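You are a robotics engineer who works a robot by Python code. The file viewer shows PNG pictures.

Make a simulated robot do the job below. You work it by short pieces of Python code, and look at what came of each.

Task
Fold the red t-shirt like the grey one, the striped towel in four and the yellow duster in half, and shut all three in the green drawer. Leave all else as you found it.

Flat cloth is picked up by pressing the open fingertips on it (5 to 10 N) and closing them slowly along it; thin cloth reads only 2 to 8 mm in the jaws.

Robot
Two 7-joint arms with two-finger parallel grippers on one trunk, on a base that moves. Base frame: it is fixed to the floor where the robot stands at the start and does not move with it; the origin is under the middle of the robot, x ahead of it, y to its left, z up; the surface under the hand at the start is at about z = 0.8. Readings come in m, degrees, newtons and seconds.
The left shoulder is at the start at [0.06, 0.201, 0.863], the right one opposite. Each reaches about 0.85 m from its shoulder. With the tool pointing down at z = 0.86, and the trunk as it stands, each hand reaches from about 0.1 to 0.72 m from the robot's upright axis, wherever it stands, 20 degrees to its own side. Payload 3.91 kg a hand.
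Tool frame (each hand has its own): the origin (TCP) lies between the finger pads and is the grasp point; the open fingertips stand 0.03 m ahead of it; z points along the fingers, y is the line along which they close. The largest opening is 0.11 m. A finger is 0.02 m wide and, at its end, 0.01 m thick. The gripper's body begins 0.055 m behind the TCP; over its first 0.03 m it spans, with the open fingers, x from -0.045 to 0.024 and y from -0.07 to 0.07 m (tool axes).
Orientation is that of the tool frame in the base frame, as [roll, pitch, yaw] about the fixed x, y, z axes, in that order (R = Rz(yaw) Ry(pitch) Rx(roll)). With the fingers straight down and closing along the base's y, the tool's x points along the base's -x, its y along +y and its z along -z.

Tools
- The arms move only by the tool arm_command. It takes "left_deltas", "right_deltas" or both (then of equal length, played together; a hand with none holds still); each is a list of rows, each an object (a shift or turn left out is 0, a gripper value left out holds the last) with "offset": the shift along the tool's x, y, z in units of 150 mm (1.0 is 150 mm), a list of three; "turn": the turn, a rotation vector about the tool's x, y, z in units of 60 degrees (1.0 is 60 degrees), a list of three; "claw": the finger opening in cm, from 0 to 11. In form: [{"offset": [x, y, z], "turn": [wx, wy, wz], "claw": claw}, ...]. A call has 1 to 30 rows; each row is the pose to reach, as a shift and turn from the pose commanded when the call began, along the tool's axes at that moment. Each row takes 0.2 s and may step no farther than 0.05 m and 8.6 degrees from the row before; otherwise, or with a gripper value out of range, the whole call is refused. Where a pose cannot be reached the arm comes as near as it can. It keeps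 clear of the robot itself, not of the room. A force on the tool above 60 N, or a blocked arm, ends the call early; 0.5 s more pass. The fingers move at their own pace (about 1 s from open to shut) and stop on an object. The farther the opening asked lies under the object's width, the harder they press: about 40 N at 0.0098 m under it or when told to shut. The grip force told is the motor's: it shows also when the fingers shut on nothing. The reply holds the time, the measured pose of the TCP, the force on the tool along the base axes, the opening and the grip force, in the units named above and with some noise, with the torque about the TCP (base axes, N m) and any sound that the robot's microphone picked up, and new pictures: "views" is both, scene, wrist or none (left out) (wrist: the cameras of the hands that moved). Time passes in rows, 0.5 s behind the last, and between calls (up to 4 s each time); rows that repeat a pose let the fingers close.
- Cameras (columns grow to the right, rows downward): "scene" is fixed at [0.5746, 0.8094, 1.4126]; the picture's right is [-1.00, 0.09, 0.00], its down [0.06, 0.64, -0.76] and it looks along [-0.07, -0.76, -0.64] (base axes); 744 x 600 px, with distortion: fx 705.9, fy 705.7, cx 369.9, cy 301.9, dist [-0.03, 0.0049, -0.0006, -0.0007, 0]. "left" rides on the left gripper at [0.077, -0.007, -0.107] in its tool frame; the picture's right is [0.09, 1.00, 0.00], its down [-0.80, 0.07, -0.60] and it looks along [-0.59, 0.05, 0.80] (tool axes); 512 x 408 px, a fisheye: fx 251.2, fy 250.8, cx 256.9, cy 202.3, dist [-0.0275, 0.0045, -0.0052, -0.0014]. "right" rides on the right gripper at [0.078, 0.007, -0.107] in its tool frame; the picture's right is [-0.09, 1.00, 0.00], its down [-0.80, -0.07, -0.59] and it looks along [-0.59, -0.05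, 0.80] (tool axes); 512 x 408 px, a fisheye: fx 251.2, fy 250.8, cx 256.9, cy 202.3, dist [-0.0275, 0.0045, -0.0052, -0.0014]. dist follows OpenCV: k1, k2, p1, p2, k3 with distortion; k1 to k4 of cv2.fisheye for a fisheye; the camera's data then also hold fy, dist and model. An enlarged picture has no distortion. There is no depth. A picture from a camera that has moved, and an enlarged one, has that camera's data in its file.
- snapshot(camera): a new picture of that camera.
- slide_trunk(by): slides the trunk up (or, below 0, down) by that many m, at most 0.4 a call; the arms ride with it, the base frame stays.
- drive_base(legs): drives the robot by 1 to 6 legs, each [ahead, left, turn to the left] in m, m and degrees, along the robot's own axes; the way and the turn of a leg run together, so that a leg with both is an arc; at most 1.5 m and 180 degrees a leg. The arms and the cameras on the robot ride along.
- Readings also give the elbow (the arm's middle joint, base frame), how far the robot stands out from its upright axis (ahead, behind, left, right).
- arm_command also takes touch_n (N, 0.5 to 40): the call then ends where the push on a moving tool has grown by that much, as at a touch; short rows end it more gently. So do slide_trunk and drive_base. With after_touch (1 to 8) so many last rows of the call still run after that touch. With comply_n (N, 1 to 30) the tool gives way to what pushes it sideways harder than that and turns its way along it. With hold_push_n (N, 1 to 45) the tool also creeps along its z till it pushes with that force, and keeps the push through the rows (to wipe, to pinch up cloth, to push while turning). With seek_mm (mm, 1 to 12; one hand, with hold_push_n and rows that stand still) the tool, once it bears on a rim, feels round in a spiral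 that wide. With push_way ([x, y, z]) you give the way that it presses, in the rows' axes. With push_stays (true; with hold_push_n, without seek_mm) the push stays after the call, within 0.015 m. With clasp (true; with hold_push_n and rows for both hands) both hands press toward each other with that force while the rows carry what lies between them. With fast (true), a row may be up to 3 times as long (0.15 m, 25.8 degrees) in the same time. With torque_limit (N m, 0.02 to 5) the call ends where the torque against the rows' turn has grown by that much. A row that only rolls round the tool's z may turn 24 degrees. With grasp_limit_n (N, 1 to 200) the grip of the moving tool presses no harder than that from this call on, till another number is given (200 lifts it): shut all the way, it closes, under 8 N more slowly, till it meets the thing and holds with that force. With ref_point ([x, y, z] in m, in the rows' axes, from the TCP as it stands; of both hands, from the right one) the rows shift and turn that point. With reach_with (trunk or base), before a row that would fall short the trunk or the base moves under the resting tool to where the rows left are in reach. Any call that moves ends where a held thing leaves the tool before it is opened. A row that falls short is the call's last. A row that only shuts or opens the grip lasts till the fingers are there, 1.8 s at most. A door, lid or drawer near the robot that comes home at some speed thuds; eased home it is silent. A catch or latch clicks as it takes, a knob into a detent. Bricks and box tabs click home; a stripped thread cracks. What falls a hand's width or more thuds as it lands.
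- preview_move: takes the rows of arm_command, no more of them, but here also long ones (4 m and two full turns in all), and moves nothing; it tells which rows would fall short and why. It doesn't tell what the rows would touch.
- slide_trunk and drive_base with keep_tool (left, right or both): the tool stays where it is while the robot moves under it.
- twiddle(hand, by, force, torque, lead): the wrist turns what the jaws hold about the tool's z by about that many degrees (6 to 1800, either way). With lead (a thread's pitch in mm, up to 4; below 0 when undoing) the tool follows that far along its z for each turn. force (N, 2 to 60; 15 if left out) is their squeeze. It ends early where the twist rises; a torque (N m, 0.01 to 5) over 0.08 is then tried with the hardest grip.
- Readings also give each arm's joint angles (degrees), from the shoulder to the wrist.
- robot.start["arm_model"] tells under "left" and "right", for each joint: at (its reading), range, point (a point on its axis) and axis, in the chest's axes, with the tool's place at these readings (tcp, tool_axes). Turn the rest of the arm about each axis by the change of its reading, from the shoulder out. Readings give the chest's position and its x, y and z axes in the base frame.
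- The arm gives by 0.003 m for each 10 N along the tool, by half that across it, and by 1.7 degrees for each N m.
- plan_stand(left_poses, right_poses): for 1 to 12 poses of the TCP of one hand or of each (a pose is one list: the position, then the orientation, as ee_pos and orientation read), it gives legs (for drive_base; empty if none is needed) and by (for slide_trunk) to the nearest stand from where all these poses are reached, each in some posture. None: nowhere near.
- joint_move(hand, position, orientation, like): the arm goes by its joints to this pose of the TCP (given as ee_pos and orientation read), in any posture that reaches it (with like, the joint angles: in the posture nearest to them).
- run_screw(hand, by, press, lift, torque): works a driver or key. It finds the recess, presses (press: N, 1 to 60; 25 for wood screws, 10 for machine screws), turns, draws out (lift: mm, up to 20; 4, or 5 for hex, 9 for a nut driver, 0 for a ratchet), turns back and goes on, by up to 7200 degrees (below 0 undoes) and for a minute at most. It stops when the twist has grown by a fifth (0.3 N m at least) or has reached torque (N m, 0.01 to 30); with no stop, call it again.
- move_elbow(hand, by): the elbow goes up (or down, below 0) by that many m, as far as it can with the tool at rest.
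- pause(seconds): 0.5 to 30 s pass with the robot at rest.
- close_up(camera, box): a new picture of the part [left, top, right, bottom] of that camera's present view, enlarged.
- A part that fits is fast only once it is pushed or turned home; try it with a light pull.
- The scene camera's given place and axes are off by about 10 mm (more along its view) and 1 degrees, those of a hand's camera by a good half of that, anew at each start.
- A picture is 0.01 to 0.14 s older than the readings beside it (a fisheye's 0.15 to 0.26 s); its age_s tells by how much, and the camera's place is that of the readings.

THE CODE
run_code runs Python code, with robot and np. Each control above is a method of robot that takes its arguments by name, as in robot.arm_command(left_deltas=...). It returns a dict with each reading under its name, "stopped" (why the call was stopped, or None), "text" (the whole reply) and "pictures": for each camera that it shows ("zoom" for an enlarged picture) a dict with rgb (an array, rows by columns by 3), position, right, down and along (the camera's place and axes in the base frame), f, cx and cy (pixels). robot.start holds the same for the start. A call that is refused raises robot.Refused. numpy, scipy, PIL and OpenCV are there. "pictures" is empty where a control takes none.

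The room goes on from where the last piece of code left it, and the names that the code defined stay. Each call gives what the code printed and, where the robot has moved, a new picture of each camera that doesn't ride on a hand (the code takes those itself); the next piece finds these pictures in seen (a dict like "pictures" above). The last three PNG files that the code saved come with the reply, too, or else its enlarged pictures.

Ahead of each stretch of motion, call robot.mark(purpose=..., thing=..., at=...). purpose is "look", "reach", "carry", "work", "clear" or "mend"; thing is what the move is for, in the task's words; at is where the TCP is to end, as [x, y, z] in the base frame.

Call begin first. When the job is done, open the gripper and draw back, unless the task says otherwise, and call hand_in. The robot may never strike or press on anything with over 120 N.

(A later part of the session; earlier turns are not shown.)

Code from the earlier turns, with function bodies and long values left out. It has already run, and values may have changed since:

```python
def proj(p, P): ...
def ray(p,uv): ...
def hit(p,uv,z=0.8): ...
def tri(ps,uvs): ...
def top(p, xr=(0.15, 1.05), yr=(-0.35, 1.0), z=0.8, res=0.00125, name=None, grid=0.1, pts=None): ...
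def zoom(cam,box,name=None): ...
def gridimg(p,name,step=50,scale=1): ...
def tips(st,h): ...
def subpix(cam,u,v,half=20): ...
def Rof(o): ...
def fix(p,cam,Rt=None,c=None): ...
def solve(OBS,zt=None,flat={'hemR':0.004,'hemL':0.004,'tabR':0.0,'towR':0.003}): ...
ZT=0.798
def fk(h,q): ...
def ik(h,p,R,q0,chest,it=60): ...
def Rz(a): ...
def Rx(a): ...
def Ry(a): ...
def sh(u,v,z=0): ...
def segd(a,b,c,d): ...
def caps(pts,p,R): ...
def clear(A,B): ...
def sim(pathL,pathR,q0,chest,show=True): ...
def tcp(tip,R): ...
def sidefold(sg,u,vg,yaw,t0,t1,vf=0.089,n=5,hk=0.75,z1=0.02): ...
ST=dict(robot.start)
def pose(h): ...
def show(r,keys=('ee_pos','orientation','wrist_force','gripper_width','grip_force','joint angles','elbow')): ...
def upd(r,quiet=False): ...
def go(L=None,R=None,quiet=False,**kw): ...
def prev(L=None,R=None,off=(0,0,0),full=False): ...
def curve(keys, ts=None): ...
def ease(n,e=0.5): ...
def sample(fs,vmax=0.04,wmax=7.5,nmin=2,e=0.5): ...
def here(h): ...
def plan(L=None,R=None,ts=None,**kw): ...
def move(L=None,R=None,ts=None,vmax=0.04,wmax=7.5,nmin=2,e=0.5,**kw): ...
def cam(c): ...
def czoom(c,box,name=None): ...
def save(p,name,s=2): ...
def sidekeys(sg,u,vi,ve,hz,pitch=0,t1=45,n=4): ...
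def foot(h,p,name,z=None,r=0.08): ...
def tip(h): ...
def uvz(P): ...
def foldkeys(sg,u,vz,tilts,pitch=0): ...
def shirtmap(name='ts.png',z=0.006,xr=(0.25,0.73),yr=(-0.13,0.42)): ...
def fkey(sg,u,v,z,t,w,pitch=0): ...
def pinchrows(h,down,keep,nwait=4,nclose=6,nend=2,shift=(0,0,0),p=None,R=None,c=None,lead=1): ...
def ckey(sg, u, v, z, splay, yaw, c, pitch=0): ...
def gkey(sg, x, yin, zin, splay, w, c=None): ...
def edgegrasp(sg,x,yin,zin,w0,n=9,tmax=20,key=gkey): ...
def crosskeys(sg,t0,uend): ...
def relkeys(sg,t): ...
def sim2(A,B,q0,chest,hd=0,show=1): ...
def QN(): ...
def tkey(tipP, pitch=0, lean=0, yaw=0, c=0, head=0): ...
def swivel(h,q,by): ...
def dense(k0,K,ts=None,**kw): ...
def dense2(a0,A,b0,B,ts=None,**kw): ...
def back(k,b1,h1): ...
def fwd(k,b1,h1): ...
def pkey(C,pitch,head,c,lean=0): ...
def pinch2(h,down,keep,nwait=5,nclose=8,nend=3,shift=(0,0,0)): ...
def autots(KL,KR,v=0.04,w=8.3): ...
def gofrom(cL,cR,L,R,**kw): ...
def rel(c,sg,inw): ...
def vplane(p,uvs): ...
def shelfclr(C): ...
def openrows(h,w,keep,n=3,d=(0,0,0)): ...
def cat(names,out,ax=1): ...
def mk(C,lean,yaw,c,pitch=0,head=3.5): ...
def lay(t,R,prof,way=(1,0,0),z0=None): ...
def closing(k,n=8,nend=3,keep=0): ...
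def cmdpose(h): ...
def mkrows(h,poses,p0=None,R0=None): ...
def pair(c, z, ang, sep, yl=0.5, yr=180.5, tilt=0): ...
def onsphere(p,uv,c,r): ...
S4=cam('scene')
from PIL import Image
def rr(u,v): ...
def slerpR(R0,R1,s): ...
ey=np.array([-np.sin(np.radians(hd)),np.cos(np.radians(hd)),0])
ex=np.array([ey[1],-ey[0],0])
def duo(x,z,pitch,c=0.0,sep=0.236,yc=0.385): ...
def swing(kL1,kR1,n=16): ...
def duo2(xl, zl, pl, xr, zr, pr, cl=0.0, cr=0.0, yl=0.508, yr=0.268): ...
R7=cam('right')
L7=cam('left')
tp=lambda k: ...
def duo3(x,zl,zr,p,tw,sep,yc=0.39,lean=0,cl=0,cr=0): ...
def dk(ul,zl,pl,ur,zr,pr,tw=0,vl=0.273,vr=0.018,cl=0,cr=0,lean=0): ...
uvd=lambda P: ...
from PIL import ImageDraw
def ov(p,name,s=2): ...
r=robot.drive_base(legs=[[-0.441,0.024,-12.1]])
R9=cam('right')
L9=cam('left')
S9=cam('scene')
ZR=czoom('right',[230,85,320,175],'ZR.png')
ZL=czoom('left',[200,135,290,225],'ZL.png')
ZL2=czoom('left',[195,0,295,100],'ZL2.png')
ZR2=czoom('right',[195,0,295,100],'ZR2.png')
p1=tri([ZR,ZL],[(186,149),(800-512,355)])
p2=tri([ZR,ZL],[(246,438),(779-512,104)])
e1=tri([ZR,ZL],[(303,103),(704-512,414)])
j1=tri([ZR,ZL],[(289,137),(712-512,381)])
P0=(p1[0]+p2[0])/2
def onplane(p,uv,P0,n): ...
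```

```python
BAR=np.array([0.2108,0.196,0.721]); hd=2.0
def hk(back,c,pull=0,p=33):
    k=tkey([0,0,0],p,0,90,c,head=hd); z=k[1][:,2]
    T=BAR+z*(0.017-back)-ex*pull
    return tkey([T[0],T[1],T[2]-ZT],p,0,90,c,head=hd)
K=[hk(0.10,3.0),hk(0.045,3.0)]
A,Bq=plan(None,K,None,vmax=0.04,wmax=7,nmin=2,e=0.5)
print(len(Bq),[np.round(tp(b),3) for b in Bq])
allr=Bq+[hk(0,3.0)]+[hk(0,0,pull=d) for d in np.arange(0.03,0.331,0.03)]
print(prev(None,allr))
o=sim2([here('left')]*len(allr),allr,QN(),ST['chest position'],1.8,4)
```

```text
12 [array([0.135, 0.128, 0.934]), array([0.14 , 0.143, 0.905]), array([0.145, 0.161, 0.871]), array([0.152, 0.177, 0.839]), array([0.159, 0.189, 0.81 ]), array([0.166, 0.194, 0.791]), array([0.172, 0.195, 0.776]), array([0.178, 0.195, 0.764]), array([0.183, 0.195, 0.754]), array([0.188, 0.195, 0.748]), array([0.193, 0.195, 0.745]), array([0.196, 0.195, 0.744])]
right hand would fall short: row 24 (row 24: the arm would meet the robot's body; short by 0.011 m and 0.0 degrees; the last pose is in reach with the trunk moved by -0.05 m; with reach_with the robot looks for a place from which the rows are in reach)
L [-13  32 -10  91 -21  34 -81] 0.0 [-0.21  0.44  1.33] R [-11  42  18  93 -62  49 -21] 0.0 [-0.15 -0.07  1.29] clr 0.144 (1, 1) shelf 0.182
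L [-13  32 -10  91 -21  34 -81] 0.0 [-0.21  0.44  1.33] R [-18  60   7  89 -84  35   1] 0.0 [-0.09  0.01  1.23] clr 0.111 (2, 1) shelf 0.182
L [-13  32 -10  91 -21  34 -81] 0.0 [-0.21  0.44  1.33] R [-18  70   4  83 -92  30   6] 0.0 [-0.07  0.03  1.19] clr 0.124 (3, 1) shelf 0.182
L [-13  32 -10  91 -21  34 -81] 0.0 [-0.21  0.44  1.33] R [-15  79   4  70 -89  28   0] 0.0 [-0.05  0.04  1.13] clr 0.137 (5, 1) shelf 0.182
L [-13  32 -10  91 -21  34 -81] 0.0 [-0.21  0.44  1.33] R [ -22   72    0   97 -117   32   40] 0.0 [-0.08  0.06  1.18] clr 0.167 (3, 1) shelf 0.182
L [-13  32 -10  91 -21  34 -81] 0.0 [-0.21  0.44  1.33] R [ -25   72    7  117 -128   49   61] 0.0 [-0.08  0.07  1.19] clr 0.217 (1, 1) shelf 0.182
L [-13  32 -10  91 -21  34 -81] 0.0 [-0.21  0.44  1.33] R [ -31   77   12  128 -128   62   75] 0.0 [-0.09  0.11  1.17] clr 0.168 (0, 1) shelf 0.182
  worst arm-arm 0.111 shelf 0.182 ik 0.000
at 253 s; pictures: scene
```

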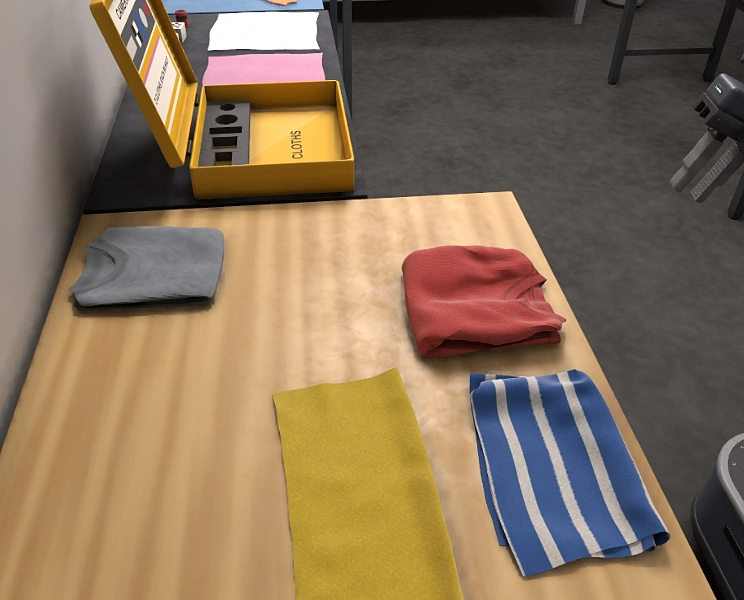

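```python
K=[hk(0.10,3.0),hk(0.045,3.0),hk(0.0,3.0)]
A,Bq=plan(None,K,autots(None,K) if False else None,vmax=0.04,wmax=7,nmin=2,e=0.5)
print(len(Bq),[np.round(tp(b),3) for b in Bq])
robot.mark(purpose='reach',thing='green drawer',at=list(map(float,K[-1][0])))
r=go(None,Bq)
ZR=czoom('right',[180,60,350,230],'ZR.png'); ZL=czoom('left',[170,110,330,240],'ZL.png'); cat(['ZR.png','ZL.png'],'c.png')
print(proj(ZR,BAR),proj(ZR,BAR-0.06*ey))
```

```text
16 [array([0.135, 0.129, 0.933]), array([0.14 , 0.145, 0.902]), array([0.146, 0.162, 0.869]), array([0.152, 0.178, 0.836]), array([0.159, 0.19 , 0.808]), array([0.167, 0.194, 0.788]), array([0.174, 0.195, 0.774]), array([0.181, 0.195, 0.764]), array([0.188, 0.195, 0.755]), array([0.195, 0.195, 0.746]), array([0.2  , 0.196, 0.737]), array([0.206, 0.196, 0.729]), array([0.21 , 0.196, 0.722]), array([0.214, 0.196, 0.715]), array([0.218, 0.196, 0.711]), array([0.22 , 0.196, 0.707])]
t 256.5 stopped None base [-0.4363, 0.1746, 1.8] chest [-0.4367, 0.1722, 1.0425]
  left [0.144, 0.3718, 0.9862] [154.0, 0.1, 83.9] [0.5, 0.1, 0.6] 0.025 0.0 [-13.8, 32.2, -9.8, 90.8, -21.7, 34.5, -80.6] [-0.213, 0.439, 1.326]
  right [0.2041, 0.1958, 0.7318] [-146.9, 0.1, -88.1] [0.7, 0.5, -0.4] 0.0302 0.1 [-14.9, 78.3, 3.4, 70.9, -89.6, 27.9, 0.7] [-0.055, 0.04, 1.137]
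  >> right joints allow a turn about the tool's z of: [170.0, -170.0]
[267.59303452 352.67344504] [243.32437814   6.85517875]
at 257 s; pictures: scene, c.png
```

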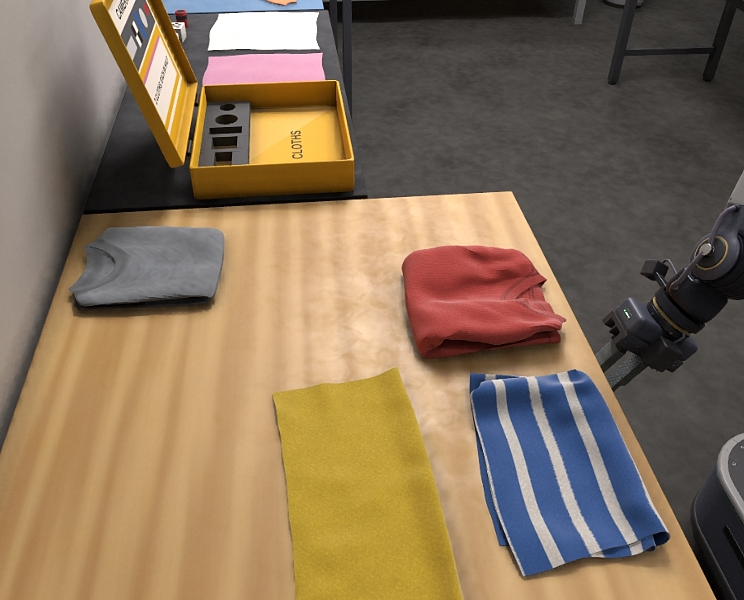

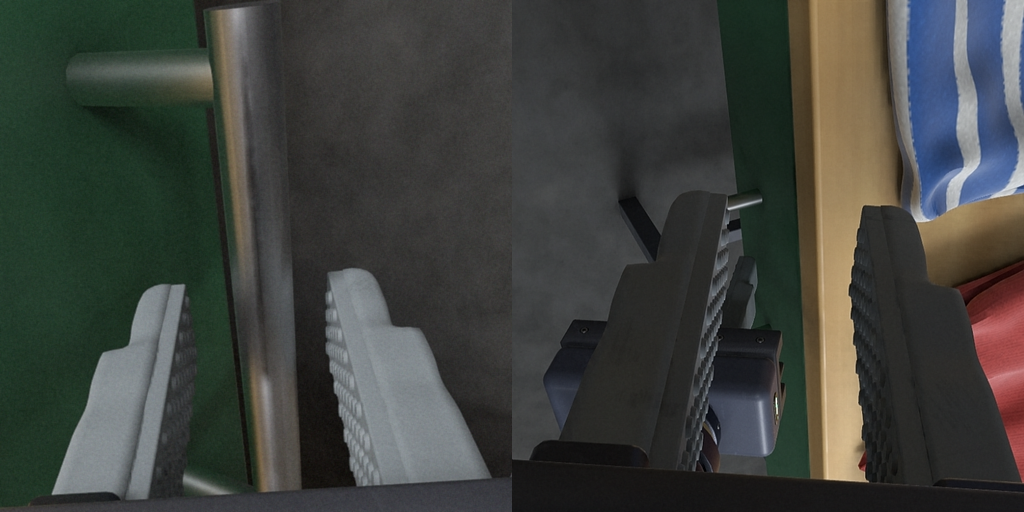

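```python
robot.mark(purpose='reach',thing='green drawer',at=list(map(float,hk(0,0)[0])))
r=go(None,[hk(0,0)],grasp_limit_n=200)
w=ST['right_gripper_width'] if 'right_gripper_width' in ST else None
print(w)
if w and w>0.006:
    ds=[0.004,0.011,0.021,0.034,0.05,0.068,0.087,0.106,0.125,0.143,0.16,0.175,0.187,0.195,0.2]
    rows=[hk(0,0,pull=d) for d in ds]
    robot.mark(purpose='work',thing='green drawer',at=list(map(float,rows[-1][0])))
    r=go(None,rows,comply_n=8)
    print(r['text'][:700])
    R9=cam('right'); L9=cam('left'); save(L9,'L9.png'); save(R9,'R9.png')
```

```text
t 257.3 stopped None base [-0.4363, 0.1746, 1.8] chest [-0.4368, 0.1721, 1.0425]
  left [0.1439, 0.3716, 0.9862] [154.0, 0.1, 83.9] [0.4, 0.0, 0.6] 0.025 0.3 [-13.8, 32.2, -9.8, 90.8, -21.7, 34.5, -80.6] [-0.213, 0.439, 1.326]
  right [0.2029, 0.1954, 0.7312] [-147.1, 0.0, -88.1] [-2.0, -0.6, -0.1] 0.0118 40.0 [-14.9, 78.2, 3.4, 71.0, -89.5, 28.0, 0.5] [-0.055, 0.04, 1.137]
  >> right joints allow a turn about the tool's z of: [170.0, -170.0]
0.0118
t 260.7 stopped None base [-0.4363, 0.1746, 1.8] chest [-0.4365, 0.1722, 1.0425]
  left [0.1441, 0.3718, 0.9862] [154.0, 0.1, 83.9] [0.4, -0.1, 0.6] 0.025 0.1 [-13.8, 32.2, -9.8, 90.8, -21.7, 34.5, -80.6] [-0.214, 0.439, 1.326]
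  right [0.0077, 0.1884, 0.7313] [-146.6, 0.1, -88.0] [5.3, 0.5, -0.2] 0.0118 39.7 [-21.7, 71.0, 6.2, 111.6, -127.0, 44.6, 54.2] [-0.078, 0.056, 1.187]
  >> right joints allow a turn about the tool's z of: [180.0, -290.0]
time_s: 260.7
left_ee_pos: [0.1441, 0.3718, 0.9862]
left_orientation: [154.0, 0.1, 83.9]
left_wrist_force: [0.4, -0.1, 0.6]
left_wrist_torque: [0.0, 0.09, -0.01]
left_gripper_width: 0.025
left_grip_force: 0.1
left_joint angles: [-13.8, 32.2, -9.8, 90.8, -21.7, 34.5, -80.6]
left_elbow: [-0.214, 0.439, 1.326]
right_ee_pos: [0.0077, 0.1884, 0.7313]
right_orientation: [-146.6, 0.1, -88.0]
right_wrist_force: [5.3, 0.5, -0.2]
right_wrist_torque: [-0.04, -0.12, 0.07]
right_gripper_width: 0.0118
right_grip_force: 39.7
right_joint angles: [-21.7, 71.0, 6.2, 111.6, -127.0, 44.6, 54.2]
right_elbow: [-0.078, 0.056, 1.187]
right joints allow a turn about the tool's z of: [180.0, -290.0]
trunk travel left
at 261 s; pictures: scene, L9.png, R9.png
```

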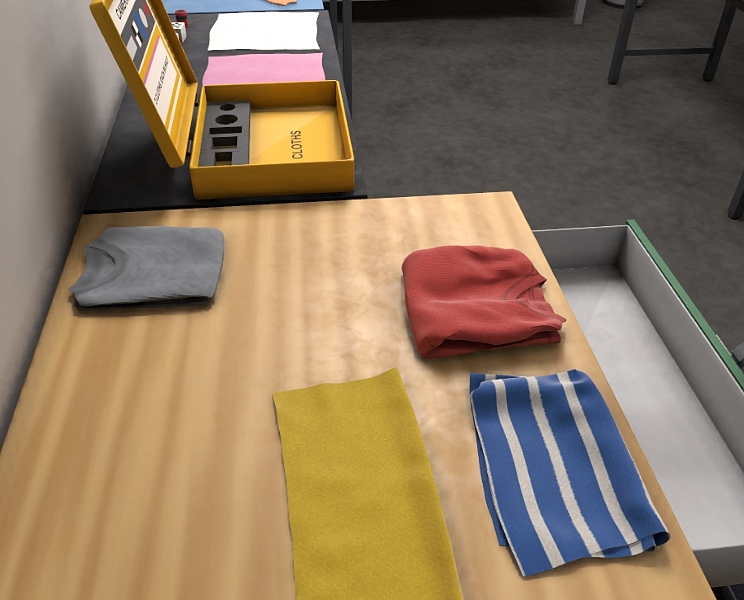

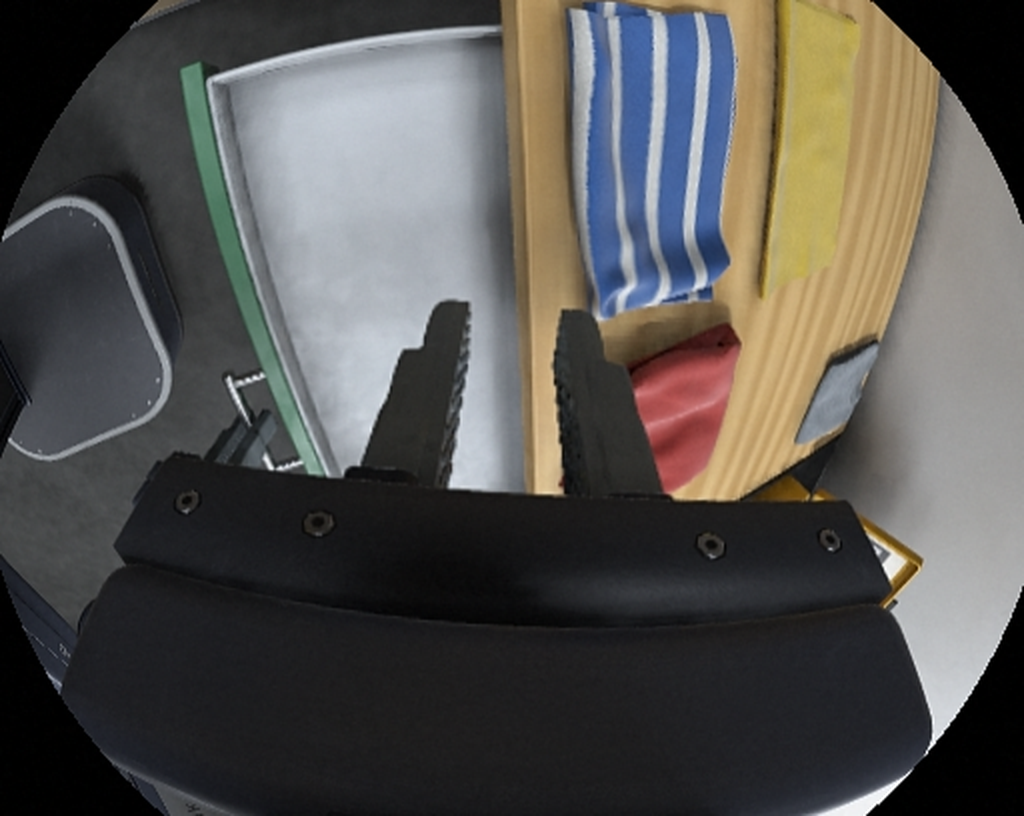

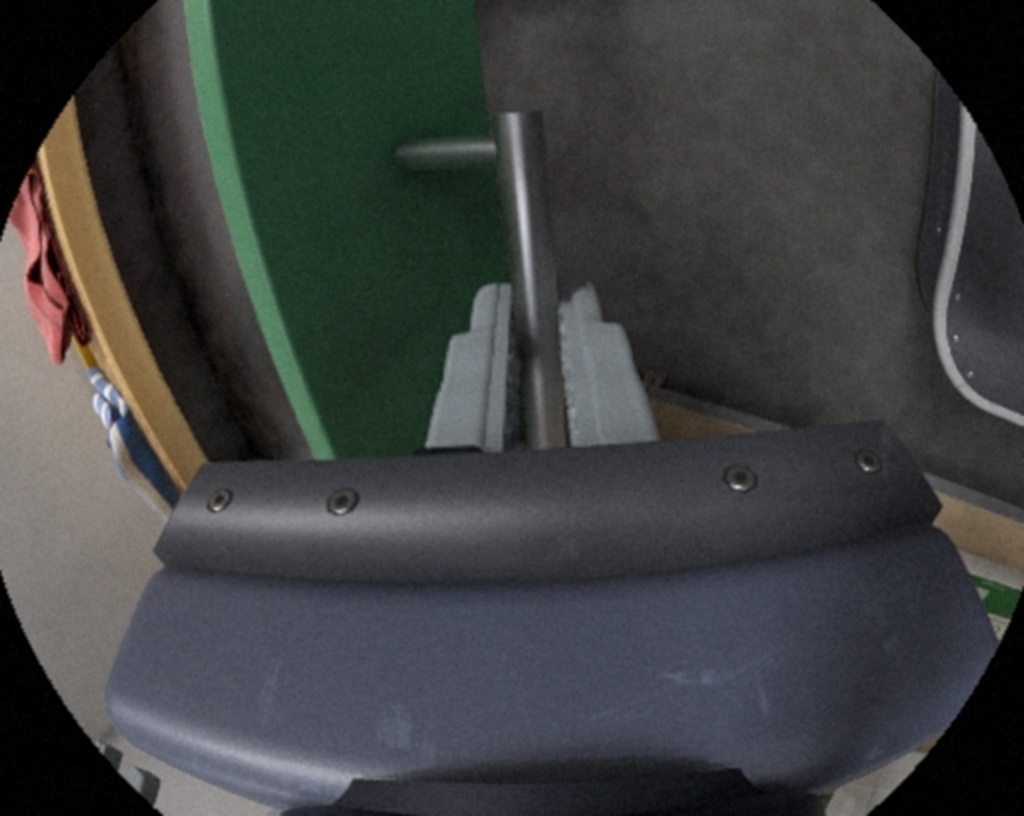

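```python
ds=np.arange(0.21,0.3051,0.0095)
rows=[hk(0,0,pull=d) for d in ds]
print(prev(None,rows))
robot.mark(purpose='work',thing='green drawer',at=list(map(float,rows[-1][0])))
r=go(None,rows,comply_n=8,touch_n=10)
L9=cam('left'); S9=cam('scene'); save(L9,'L9.png'); save(S9,'S9.png')
print((hk(0,0)[0]-here('right')[0])@ex)
```

```text
every row is in reach
t 265.4 stopped None base [-0.4363, 0.1746, 1.8] chest [-0.4367, 0.172, 1.0425]
  left [0.1441, 0.3716, 0.9862] [154.0, 0.1, 83.9] [0.5, 0.0, 0.6] 0.025 0.1 [-13.8, 32.3, -9.8, 90.7, -21.7, 34.5, -80.6] [-0.213, 0.439, 1.326]
  right [-0.1009, 0.1845, 0.7314] [-146.9, -0.2, -88.1] [5.5, -2.3, -0.4] 0.0118 39.8 [-27.0, 75.5, 12.1, 126.0, -129.0, 60.2, 69.9] [-0.085, 0.093, 1.173]
  >> right joints allow a turn about the tool's z of: [160.0, -260.0]
0.3048311575387355
at 265 s; pictures: scene, L9.png, S9.png
```

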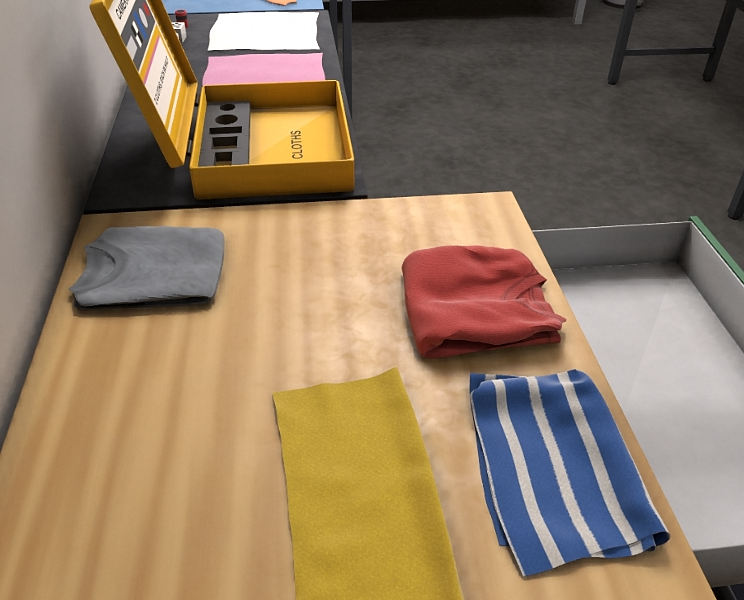

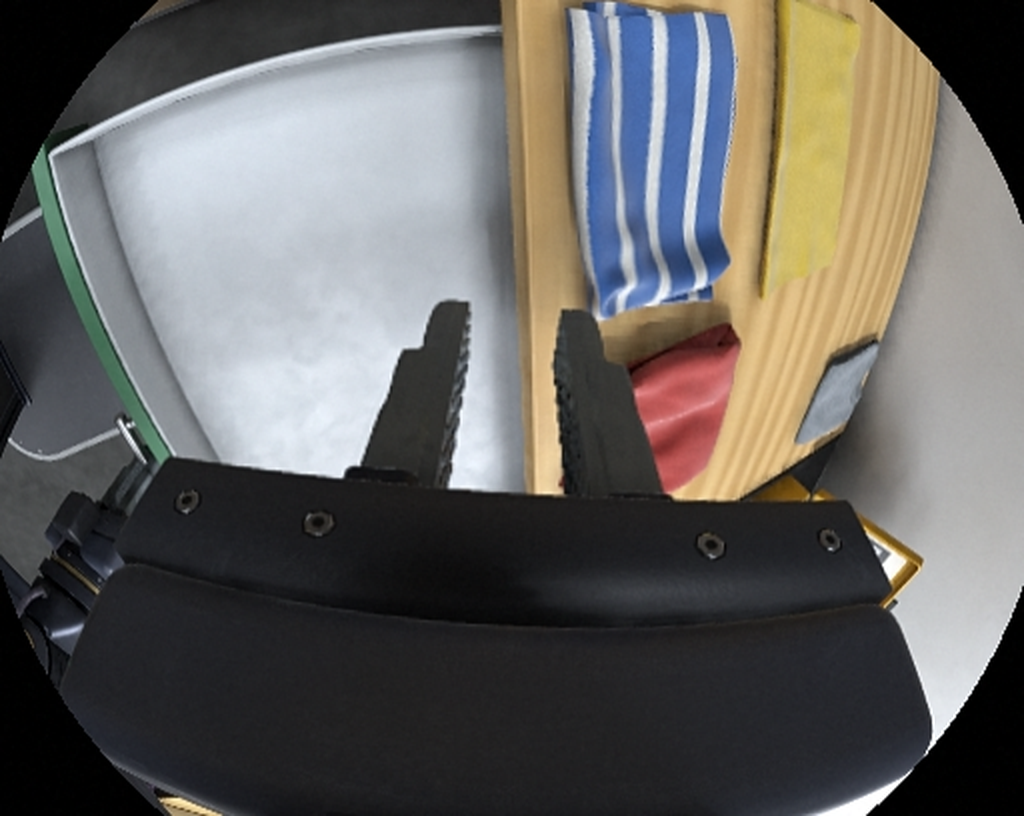

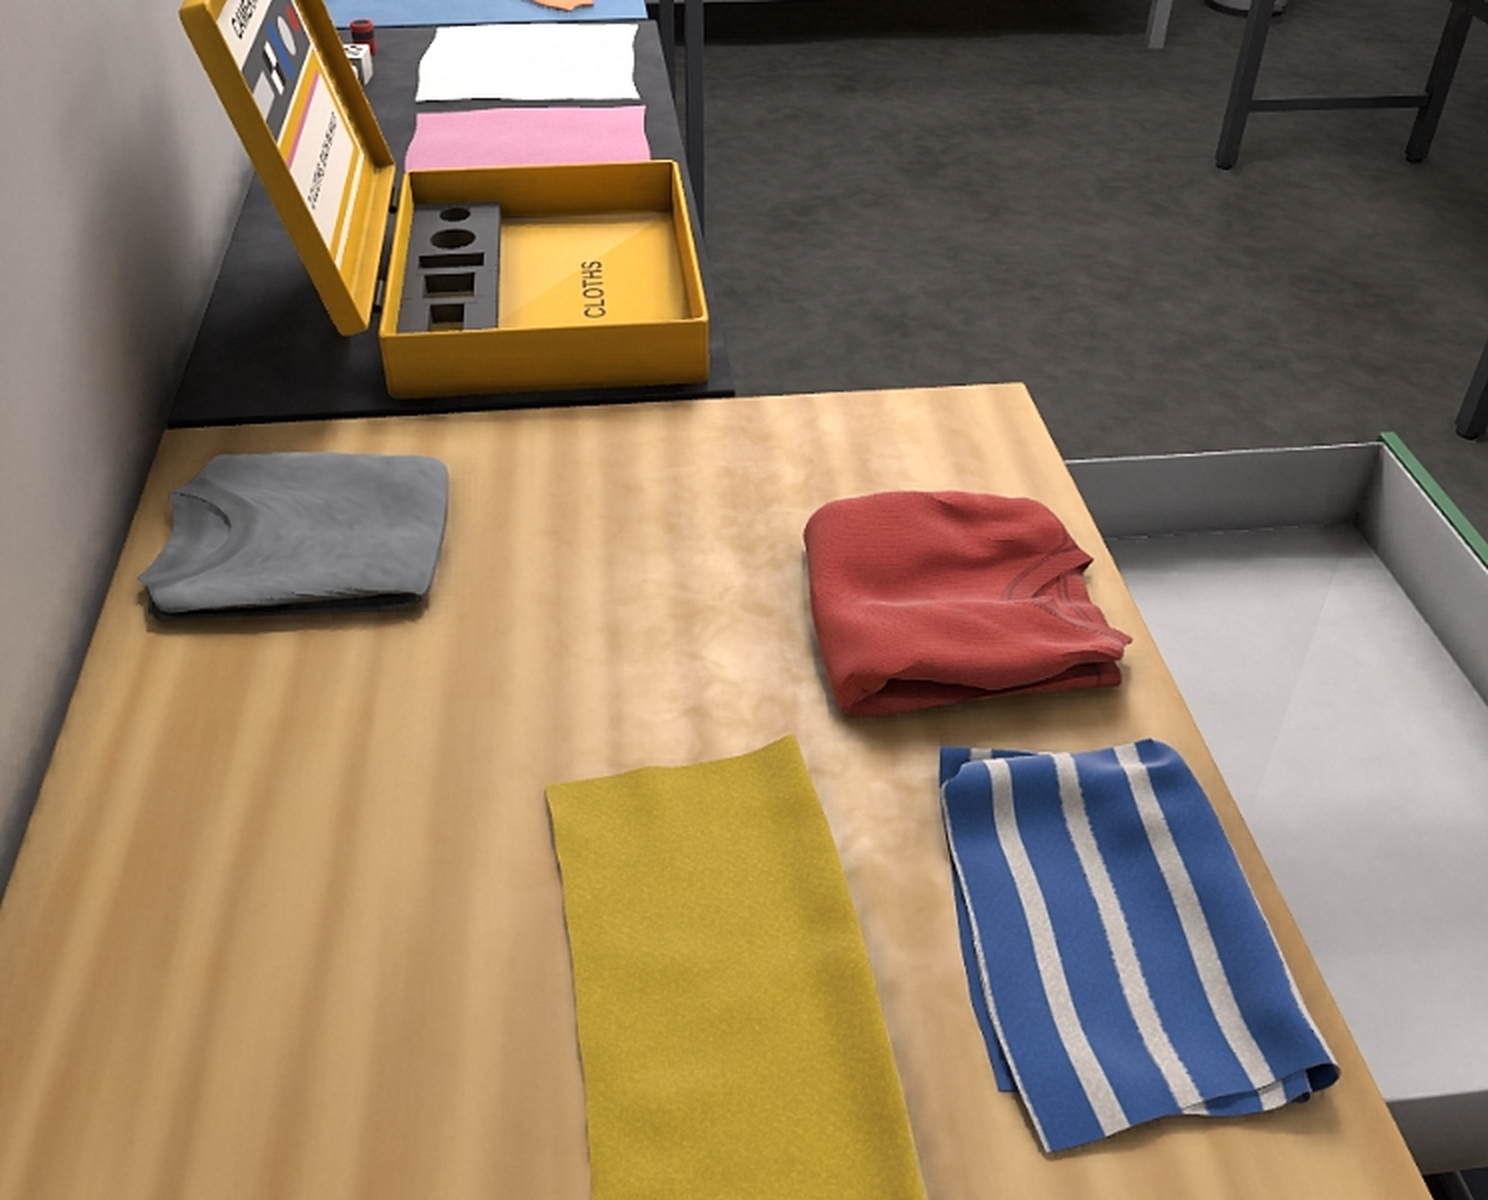

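```python
ZS=czoom('scene',[640,200,744,300],'ZS.png'); ZL=czoom('left',[5,40,95,130],'ZL.png')
F0=P0-ex*0.305
print('front outer',F0)
print('green top corners',hit(S9,(690.5,217.5),0.77),hit(S9,(696.5,216),0.77),hit(S9,(691,222),0.765))
for z in (0.675,0.68,0.685,0.69): print(z,hit(S9,(678,262),z),hit(L9,(48,72),z))
print(hit(L9,(26,77),0.765),hit(L9,(240,15),0.765),hit(S9,(740,548),0.765),hit(S9,(535,231),0.765))
top(S9,xr=(-0.1,0.7),yr=(-0.15,0.6),z=0.805,res=0.001,name='t.png',grid=0.05)
```

```text
front outer [-0.0553642   0.18520565  0.7198    ]
green top corners [[-0.0291 -0.0981  0.77  ]] [[-0.041  -0.1017  0.77  ]] [[-0.029  -0.0925  0.765 ]]
0.675 [[-0.0385 -0.1024  0.675 ]] [[-0.0463  0.4561  0.675 ]]
0.68 [[-0.0343 -0.0961  0.68  ]] [[-0.0444  0.4559  0.68  ]]
0.685 [[-0.0301 -0.0899  0.685 ]] [[-0.0426  0.4558  0.685 ]]
0.69 [[-0.0259 -0.0836  0.69  ]] [[-0.0407  0.4557  0.69  ]]
[[-0.0452  0.4619  0.765 ]] [[0.228  0.4716 0.765 ]] [[0.1682 0.4742 0.765 ]] [[ 0.2336 -0.0839  0.765 ]]
at 265 s; pictures: ZS.png, ZL.png, t.png
```

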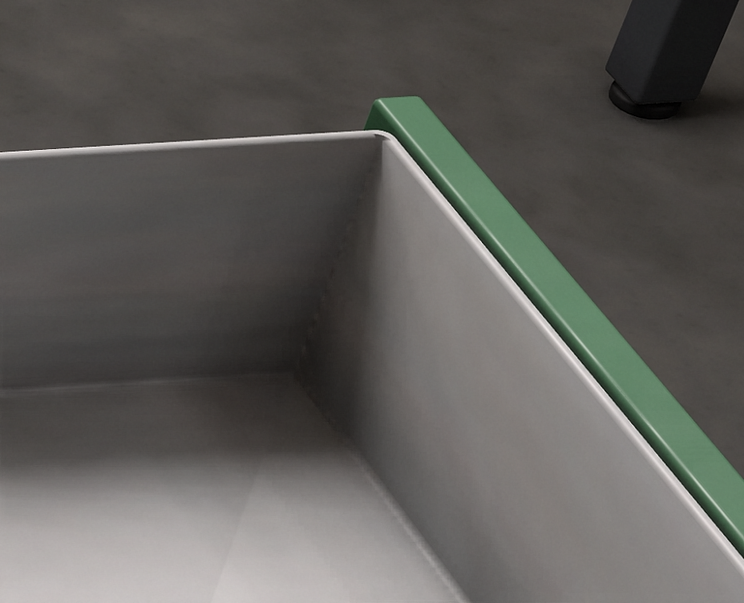

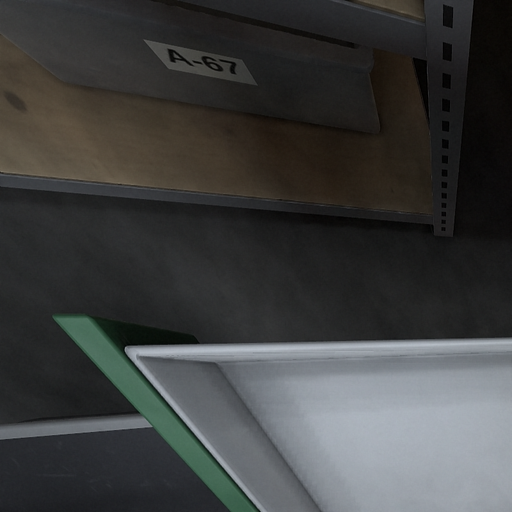

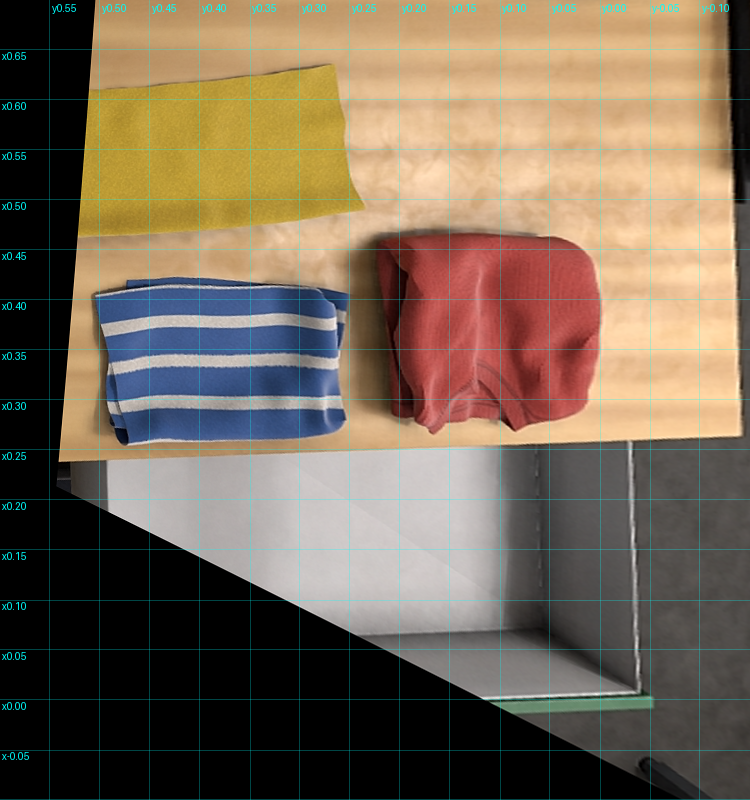

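```python
R9=cam('right'); save(R9,'R9.png')
ZS=czoom('scene',[390,230,590,375],'ZS.png')
ZR=czoom('right',[0,70,90,200],'ZR.png')
im=Image.fromarray(ZR['rgb']).rotate(-90); im.resize((1024,1024),Image.BICUBIC).save('ZRr.png')
```

```text
at 265 s; pictures: ZS.png, ZR.png, ZRr.png
```

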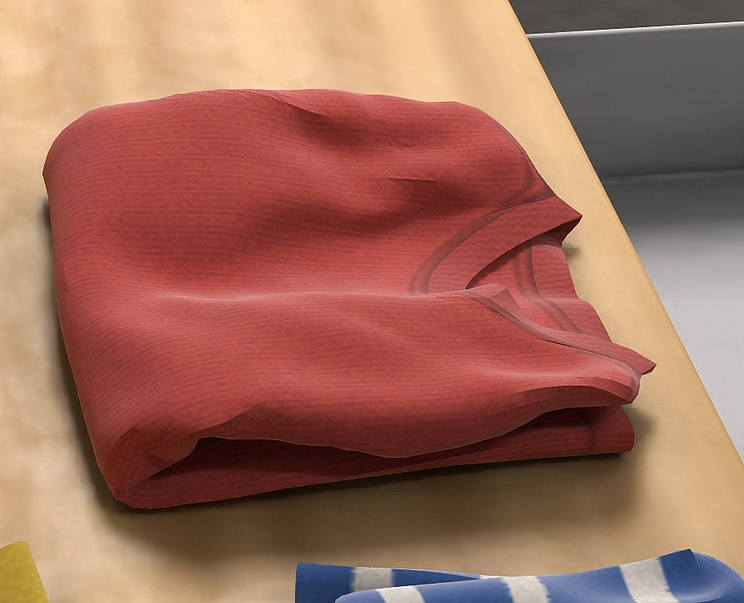

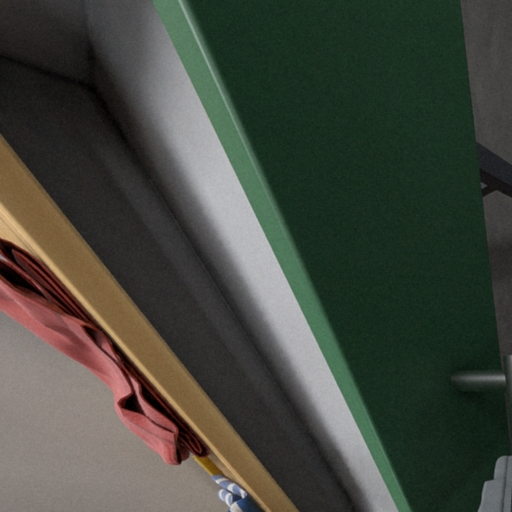

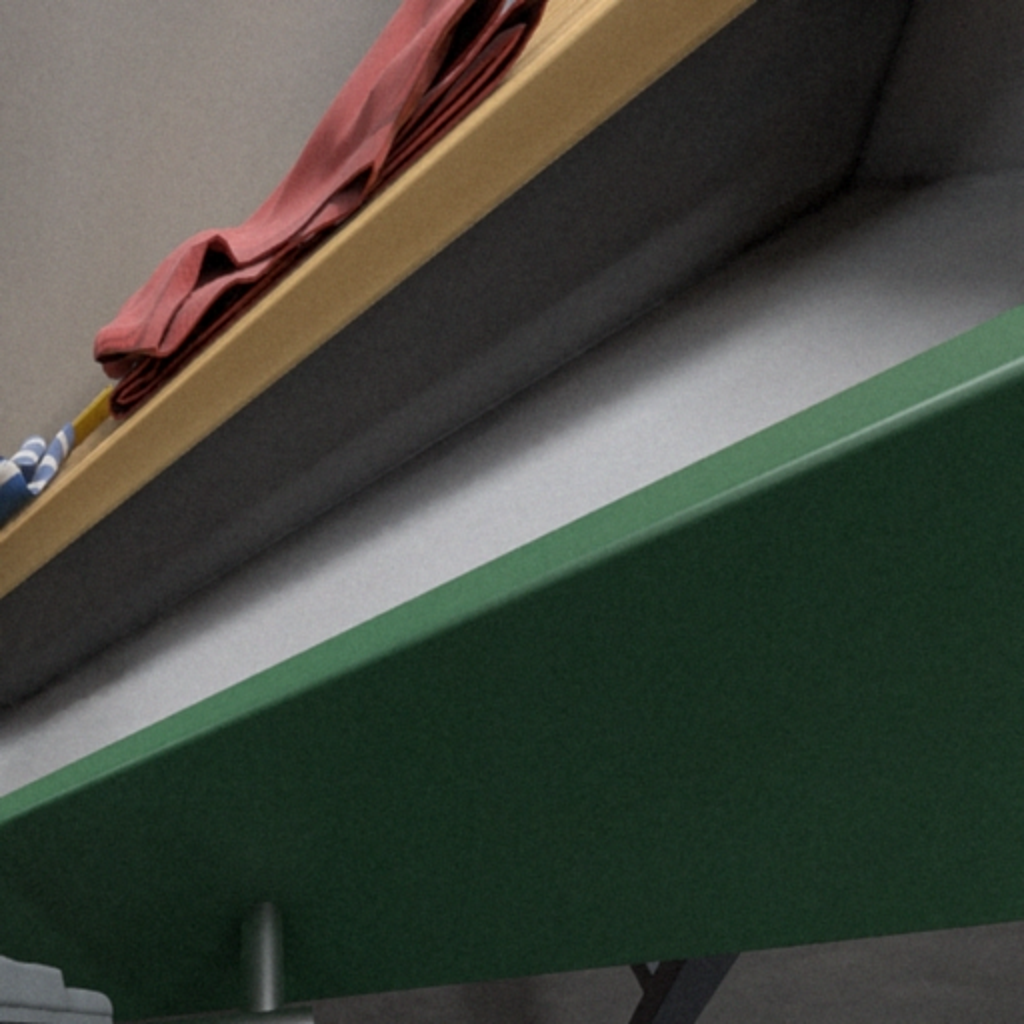

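```python
# column front from earlier scene pictures
print(tri([S4,L7],[(675,500),(102,174)]))
ZS=czoom('scene',[390,230,590,375],'ZS.png')
print('hem L',hit(ZS,(634,449),0.803),'fold L',hit(ZS,(128,508),0.801))
print('collar R tip',tri([ZS,ZR2],[(582,217),(166,465)]))
```

```text
(array([0.1975, 0.378 , 0.744 ]), [0.02, 0.02])
hem L [[0.2837 0.2067 0.803 ]] fold L [[0.4552 0.22   0.801 ]]
collar R tip (array([0.2701, 0.0914, 0.8082]), [0.0005, 0.0005])
at 265 s; pictures: ZS.png
```

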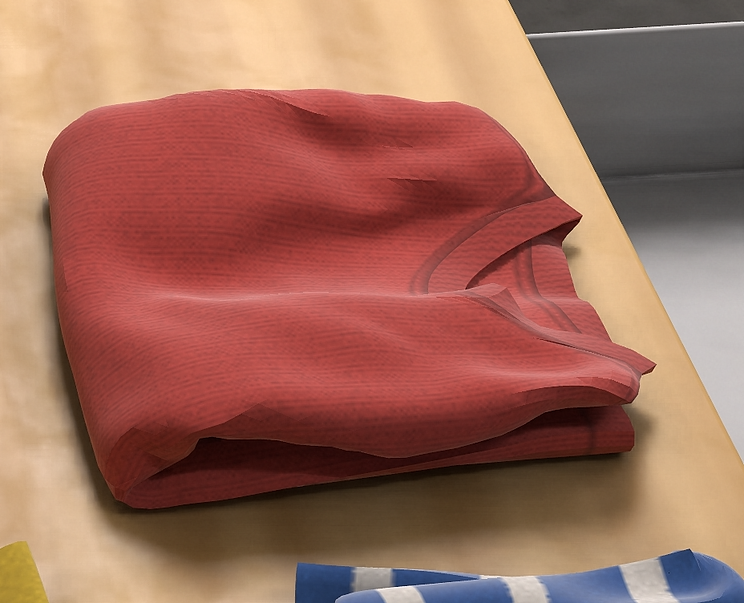

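```python
for z in (0.15,0.2,0.25,0.3,0.35,0.4):
    out=[]
    for uv in [(676,502),(738,583)]:
        P_=hit(S4,uv,z)[0]-[0,0.21,0]; out.append(np.round(Rz(14.1).T@P_,3))
    print(z,out)
BS=np.array([-0.265,0.20,0]); off=BS-np.array([-0.4363,0.1746,0]); chest2=np.array(ST['chest position'])+off
def sk(x,z,p,c,yc,sep=0.118,sp=7,head=2.0):
    C=np.array([x,yc,z]); e=np.array([-np.sin(np.radians(head)),np.cos(np.radians(head)),0])
    return tkey(C+e*sep/2,p,-sp,-90,c,head=head),tkey(C-e*sep/2,p,sp,90,c,head=head)
seq=[sk(0.32,0.16,25,5,0.14),sk(0.5,0.07,20,5,0.135),sk(0.51,0.01,18,5,0.135),sk(0.43,0.01,12,5,0.135),sk(0.40,0.08,25,5,0.135),sk(0.27,0.08,50,7,0.13),sk(0.2,0.02,65,7,0.13),sk(0.24,0.005,65,0,0.13),
     sk(0.25,0.10,40,0,0.13),sk(0.28,0.2,15,0,0.12),sk(0.21,0.2,10,0,0.08),sk(0.21,0.06,10,0,0.05),sk(0.12,-0.03,15,0,0.05),sk(0.07,-0.09,15,0,0.05)]
KL=[s[0] for s in seq]; KR=[s[1] for s in seq]
# start from the travel pose
kl0=(here('left')[0]+off,here('left')[1],2.5); kr0=(here('right')[0]+off,here('right')[1],2.5)
A,Bq=dense2(kl0,KL,kr0,KR,None,vmax=0.04,wmax=7.5,nmin=2,e=0.5)
print(len(A)); o=sim2(A,Bq,QN(),chest2,1.8,8)
```

```text
0.15 [array([-0.175, -0.135,  0.15 ]), array([-0.176,  0.054,  0.15 ])]
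0.2 [array([-0.14 , -0.112,  0.2  ]), array([-0.141,  0.069,  0.2  ])]
0.25 [array([-0.105, -0.089,  0.25 ]), array([-0.106,  0.085,  0.25 ])]
0.3 [array([-0.07 , -0.066,  0.3  ]), array([-0.071,  0.1  ,  0.3  ])]
0.35 [array([-0.035, -0.042,  0.35 ]), array([-0.036,  0.116,  0.35 ])]
0.4 [array([-0.   , -0.019,  0.4  ]), array([-0.001,  0.132,  0.4  ])]
100
L [-16  33 -11  91 -22  34 -77] 0.0 [-0.04  0.45  1.33] R [ -25   67   12  128 -128   55   65] 0.0 [0.08 0.08 1.21] clr 0.192 (0, 1) shelf 0.167
L [-35  43 -13  85 -22  37 -55] 0.0 [-0.02  0.37  1.32] R [ -2  29  15 105 -51  33 -42] 0.0 [-0.04 -0.09  1.32] clr 0.062 (2, 2) shelf 0.22
L [-21  74  -6  35 -15  56 -67] 0.0 [0.09 0.33 1.17] R [  3  64  22  45 -40  56 -74] 0.0 [ 0.11 -0.06  1.17] clr 0.057 (2, 2) shelf 0.22
L [-16  95 -12   5  -6  65 -74] 0.018 [0.11 0.31 1.05] R [  2  83  23  19 -39  63 -84] 0.0 [ 0.14 -0.01  1.08] clr 0.056 (2, 2) shelf 0.22
L [-23  78 -16  41  -1  54 -72] 0.0 [0.1  0.31 1.15] R [  6  67  20  54 -40  53 -70] 0.0 [ 0.11 -0.07  1.16] clr 0.056 (2, 2) shelf 0.22
L [-45  58 -31  89  -8  11 -58] 0.0 [-0.01  0.28  1.28] R [ -9  41  -6 100 -64  10 -32] 0.0 [ 0.02 -0.05  1.29] clr 0.056 (2, 2) shelf 0.22
L [-85  88 -47 125  24 -39 -41] 0.0 [-0.17  0.09  1.17] R [-51  82 -51 139   1 -76 -46] 0.0 [0.   0.23 1.17] clr -0.084 (1, 0) shelf 0.22
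L [-77  88 -48 118  17 -36 -41] 0.0 [-0.13  0.1   1.17] R [-48  81 -54 130  -5 -67 -45] 0.0 [0.02 0.22 1.18] clr -0.099 (1, 0) shelf 0.22
L [-51  41 -28  93  -9  33 -56] 0.0 [-0.07  0.33  1.34] R [ -1  24  12 104 -38  35 -57] 0.0 [-0.06 -0.1   1.33] clr 0.056 (2, 2) shelf 0.22
L [-52  41 -22  85  -3  55 -55] 0.0 [-0.07  0.33  1.34] R [  6  18  17 100 -24  56 -71] 0.0 [-0.09 -0.12  1.34] clr 0.056 (2, 2) shelf 0.22
L [-49  56 -19  89  -1  36 -53] 0.0 [-0.03  0.27  1.29] R [ 12  30  10 109 -31  34 -72] 0.0 [-0.03 -0.13  1.3 ] clr 0.056 (2, 2) shelf 0.22
L [-61  64 -22 108   1  10 -44] 0.0 [-0.06  0.21  1.27] R [ -8  39 -24 131 -47  -6 -55] 0.0 [ 0.01 -0.06  1.3 ] clr 0.056 (2, 2) shelf 0.22
L [-64  71 -21 112   4   0 -41] 0.0 [-0.07  0.17  1.24] R [-13  54 -35 136 -38 -27 -61] 0.0 [ 0.07 -0.    1.25] clr 0.052 (1, 0) shelf 0.22
L [-65  73 -20 113   5  -2 -40] 0.0 [-0.07  0.16  1.24] R [-13  57 -35 137 -36 -31 -63] 0.0 [0.08 0.   1.24] clr 0.043 (1, 0) shelf 0.22
  worst arm-arm -0.099 shelf 0.167 ik 0.019
at 265 s; pictures: none, as the robot has not moved
```

```python
led=tri([S4,L7,R7],[(701,381),(71.5,221),(489,160)]); print(led, np.round(Rz(14.1).T@(led[0]-[0,0.21,0]),3))
def ov2(p,name,segs,s=2):
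    im=Image.fromarray(p['rgb']); im=im.resize((im.width*s,im.height*s),Image.BICUBIC); d=ImageDraw.Draw(im)
    for a,b,col in segs:
        for t in np.linspace(0,1,20):
            P_=Rz(14.1)@(np.array(a)*(1-t)+np.array(b)*t)+[0,0.21,0]
            if (P_-p['position'])@np.array(p['along'])>0:
                u=np.ravel(proj(p,P_))*s; d.ellipse([u[0]-2,u[1]-2,u[0]+2,u[1]+2],fill=col)
    return im
segs=[([-0.115,y,0.25],[-0.115,y,0.8],'red') for y in(-0.07,0.07)]+[([0.19,-0.1,z],[0.19,0.1,z],c) for z,c in((0.78,'yellow'),(0.82,'cyan'),(0.92,'magenta'))]
ov2(S4,'o',segs).crop((1100,300,1488,1200)).save('o1.png'); ov2(L7,'o',segs,4).crop((0,300,700,1400)).save('o2.png')
```

```text
(array([0.159 , 0.311 , 0.8341]), [0.0005, 0.0019, 0.0018]) [0.179 0.059 0.834]
at 265 s; pictures: o1.png, o2.png
```

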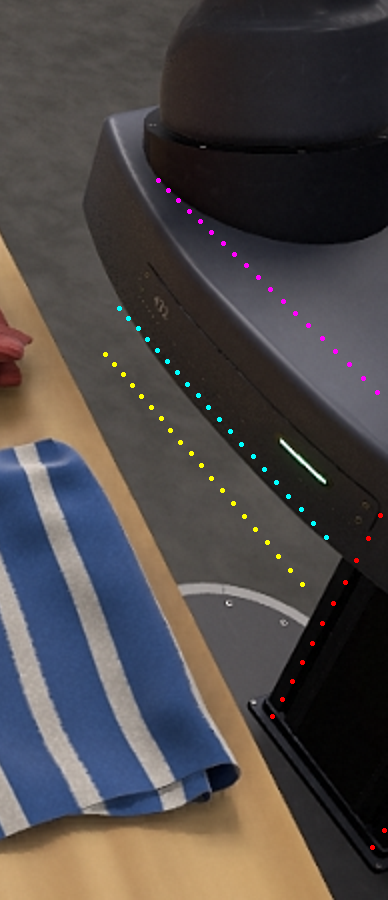

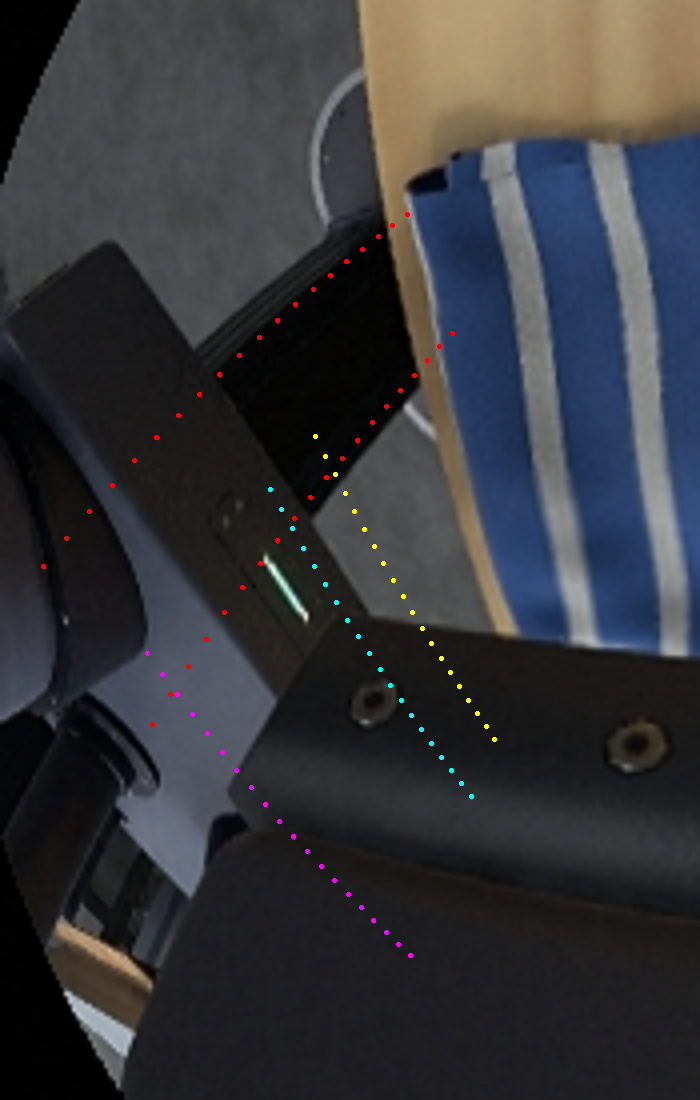

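```python
b0=np.array([-0.4363,0.1746,0]); h0=1.8; b1=np.array([-0.228,0.215,0]); h1=4.0
def back(k):  # pose at the new stand -> same arm posture at the present stand
    Rm=Rz(h0-h1); return (Rm@(k[0]-b1)+b0,Rm@k[1],k[2])
gL=tkey([0.435,0.505,0.12],15,0,-90,2.6,head=5); gR=tkey([0.455,0.285,0.12],15,6,90,2.6,head=5)
pL,pR=back(gL),back(gR)
k0=here('right'); z_=k0[1][:,2]
rel=[(k0[0],k0[1],1.6),(k0[0],k0[1],2.4),(k0[0]-0.003*z_,k0[1],3.0),(k0[0]-0.013*z_,k0[1],3.0),(k0[0]-0.024*z_+[0,0,0.004],k0[1],3.0)]
t_=tp(rel[-1])
K=[tkey([t_[0]+0.002,t_[1]-0.002,0.0],28,0,90,3.0,head=2),tkey([-0.02,0.17,0.075],20,2,90,2.8,head=2),pR]
KLf=[here('left'),here('left'),pL]
A,Bq=dense2(here('left'),KLf,rel[-1],K,[0,0.2,0.48,1],vmax=0.04,wmax=7.5,nmin=2,e=0.5)
A=[here('left')]*len(rel)+A; Bq=rel+Bq
print(len(A)); print([np.round(tp(b),3) for b in Bq])
o=sim2(A,Bq,QN(),ST['chest position'],1.8,5); pv=prev(A,Bq); print(pv)
```

```text
21
[array([-0.085,  0.185,  0.706]), array([-0.085,  0.185,  0.706]), array([-0.086,  0.185,  0.709]), array([-0.092,  0.185,  0.717]), array([-0.098,  0.185,  0.73 ]), array([-0.098,  0.185,  0.744]), array([-0.098,  0.184,  0.76 ]), array([-0.097,  0.183,  0.779]), array([-0.096,  0.183,  0.799]), array([-0.087,  0.18 ,  0.82 ]), array([-0.067,  0.175,  0.843]), array([-0.041,  0.171,  0.863]), array([-0.013,  0.17 ,  0.876]), array([0.018, 0.172, 0.886]), array([0.051, 0.176, 0.895]), array([0.087, 0.181, 0.903]), array([0.124, 0.188, 0.91 ]), array([0.16 , 0.196, 0.914]), array([0.194, 0.204, 0.916]), array([0.224, 0.212, 0.918]), array([0.249, 0.218, 0.918])]
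L [-13  32 -10  91 -22  34 -81] 0.0 [-0.21  0.44  1.33] R [ -27   76   12  126 -129   60   70] 0.0 [-0.08  0.09  1.17] clr 0.181 (0, 1) shelf 0.182
L [-13  32 -10  91 -22  34 -81] 0.0 [-0.21  0.44  1.33] R [ -29   69   15  130 -122   59   67] 0.0 [-0.1   0.08  1.21] clr 0.159 (0, 1) shelf 0.182
L [-13  32 -10  91 -22  34 -81] 0.0 [-0.21  0.44  1.33] R [-23  43  20 128 -90  42  28] 0.0 [-0.16 -0.02  1.31] clr 0.179 (0, 1) shelf 0.182
L [-11  38 -10  81 -19  43 -81] 0.0 [-0.18  0.43  1.31] R [ -8  46  27  95 -59  50 -26] 0.0 [-0.13 -0.07  1.27] clr 0.142 (1, 1) shelf 0.185
L [ -3  52  -9  56 -15  57 -86] 0.0 [-0.12  0.44  1.24] R [-12  71  31  40 -51  70 -56] 0.0 [-0.06  0.    1.17] clr 0.14 (2, 2) shelf 0.14
  worst arm-arm 0.136 shelf 0.140 ik 0.000
every row is in reach
at 265 s; pictures: scene
```

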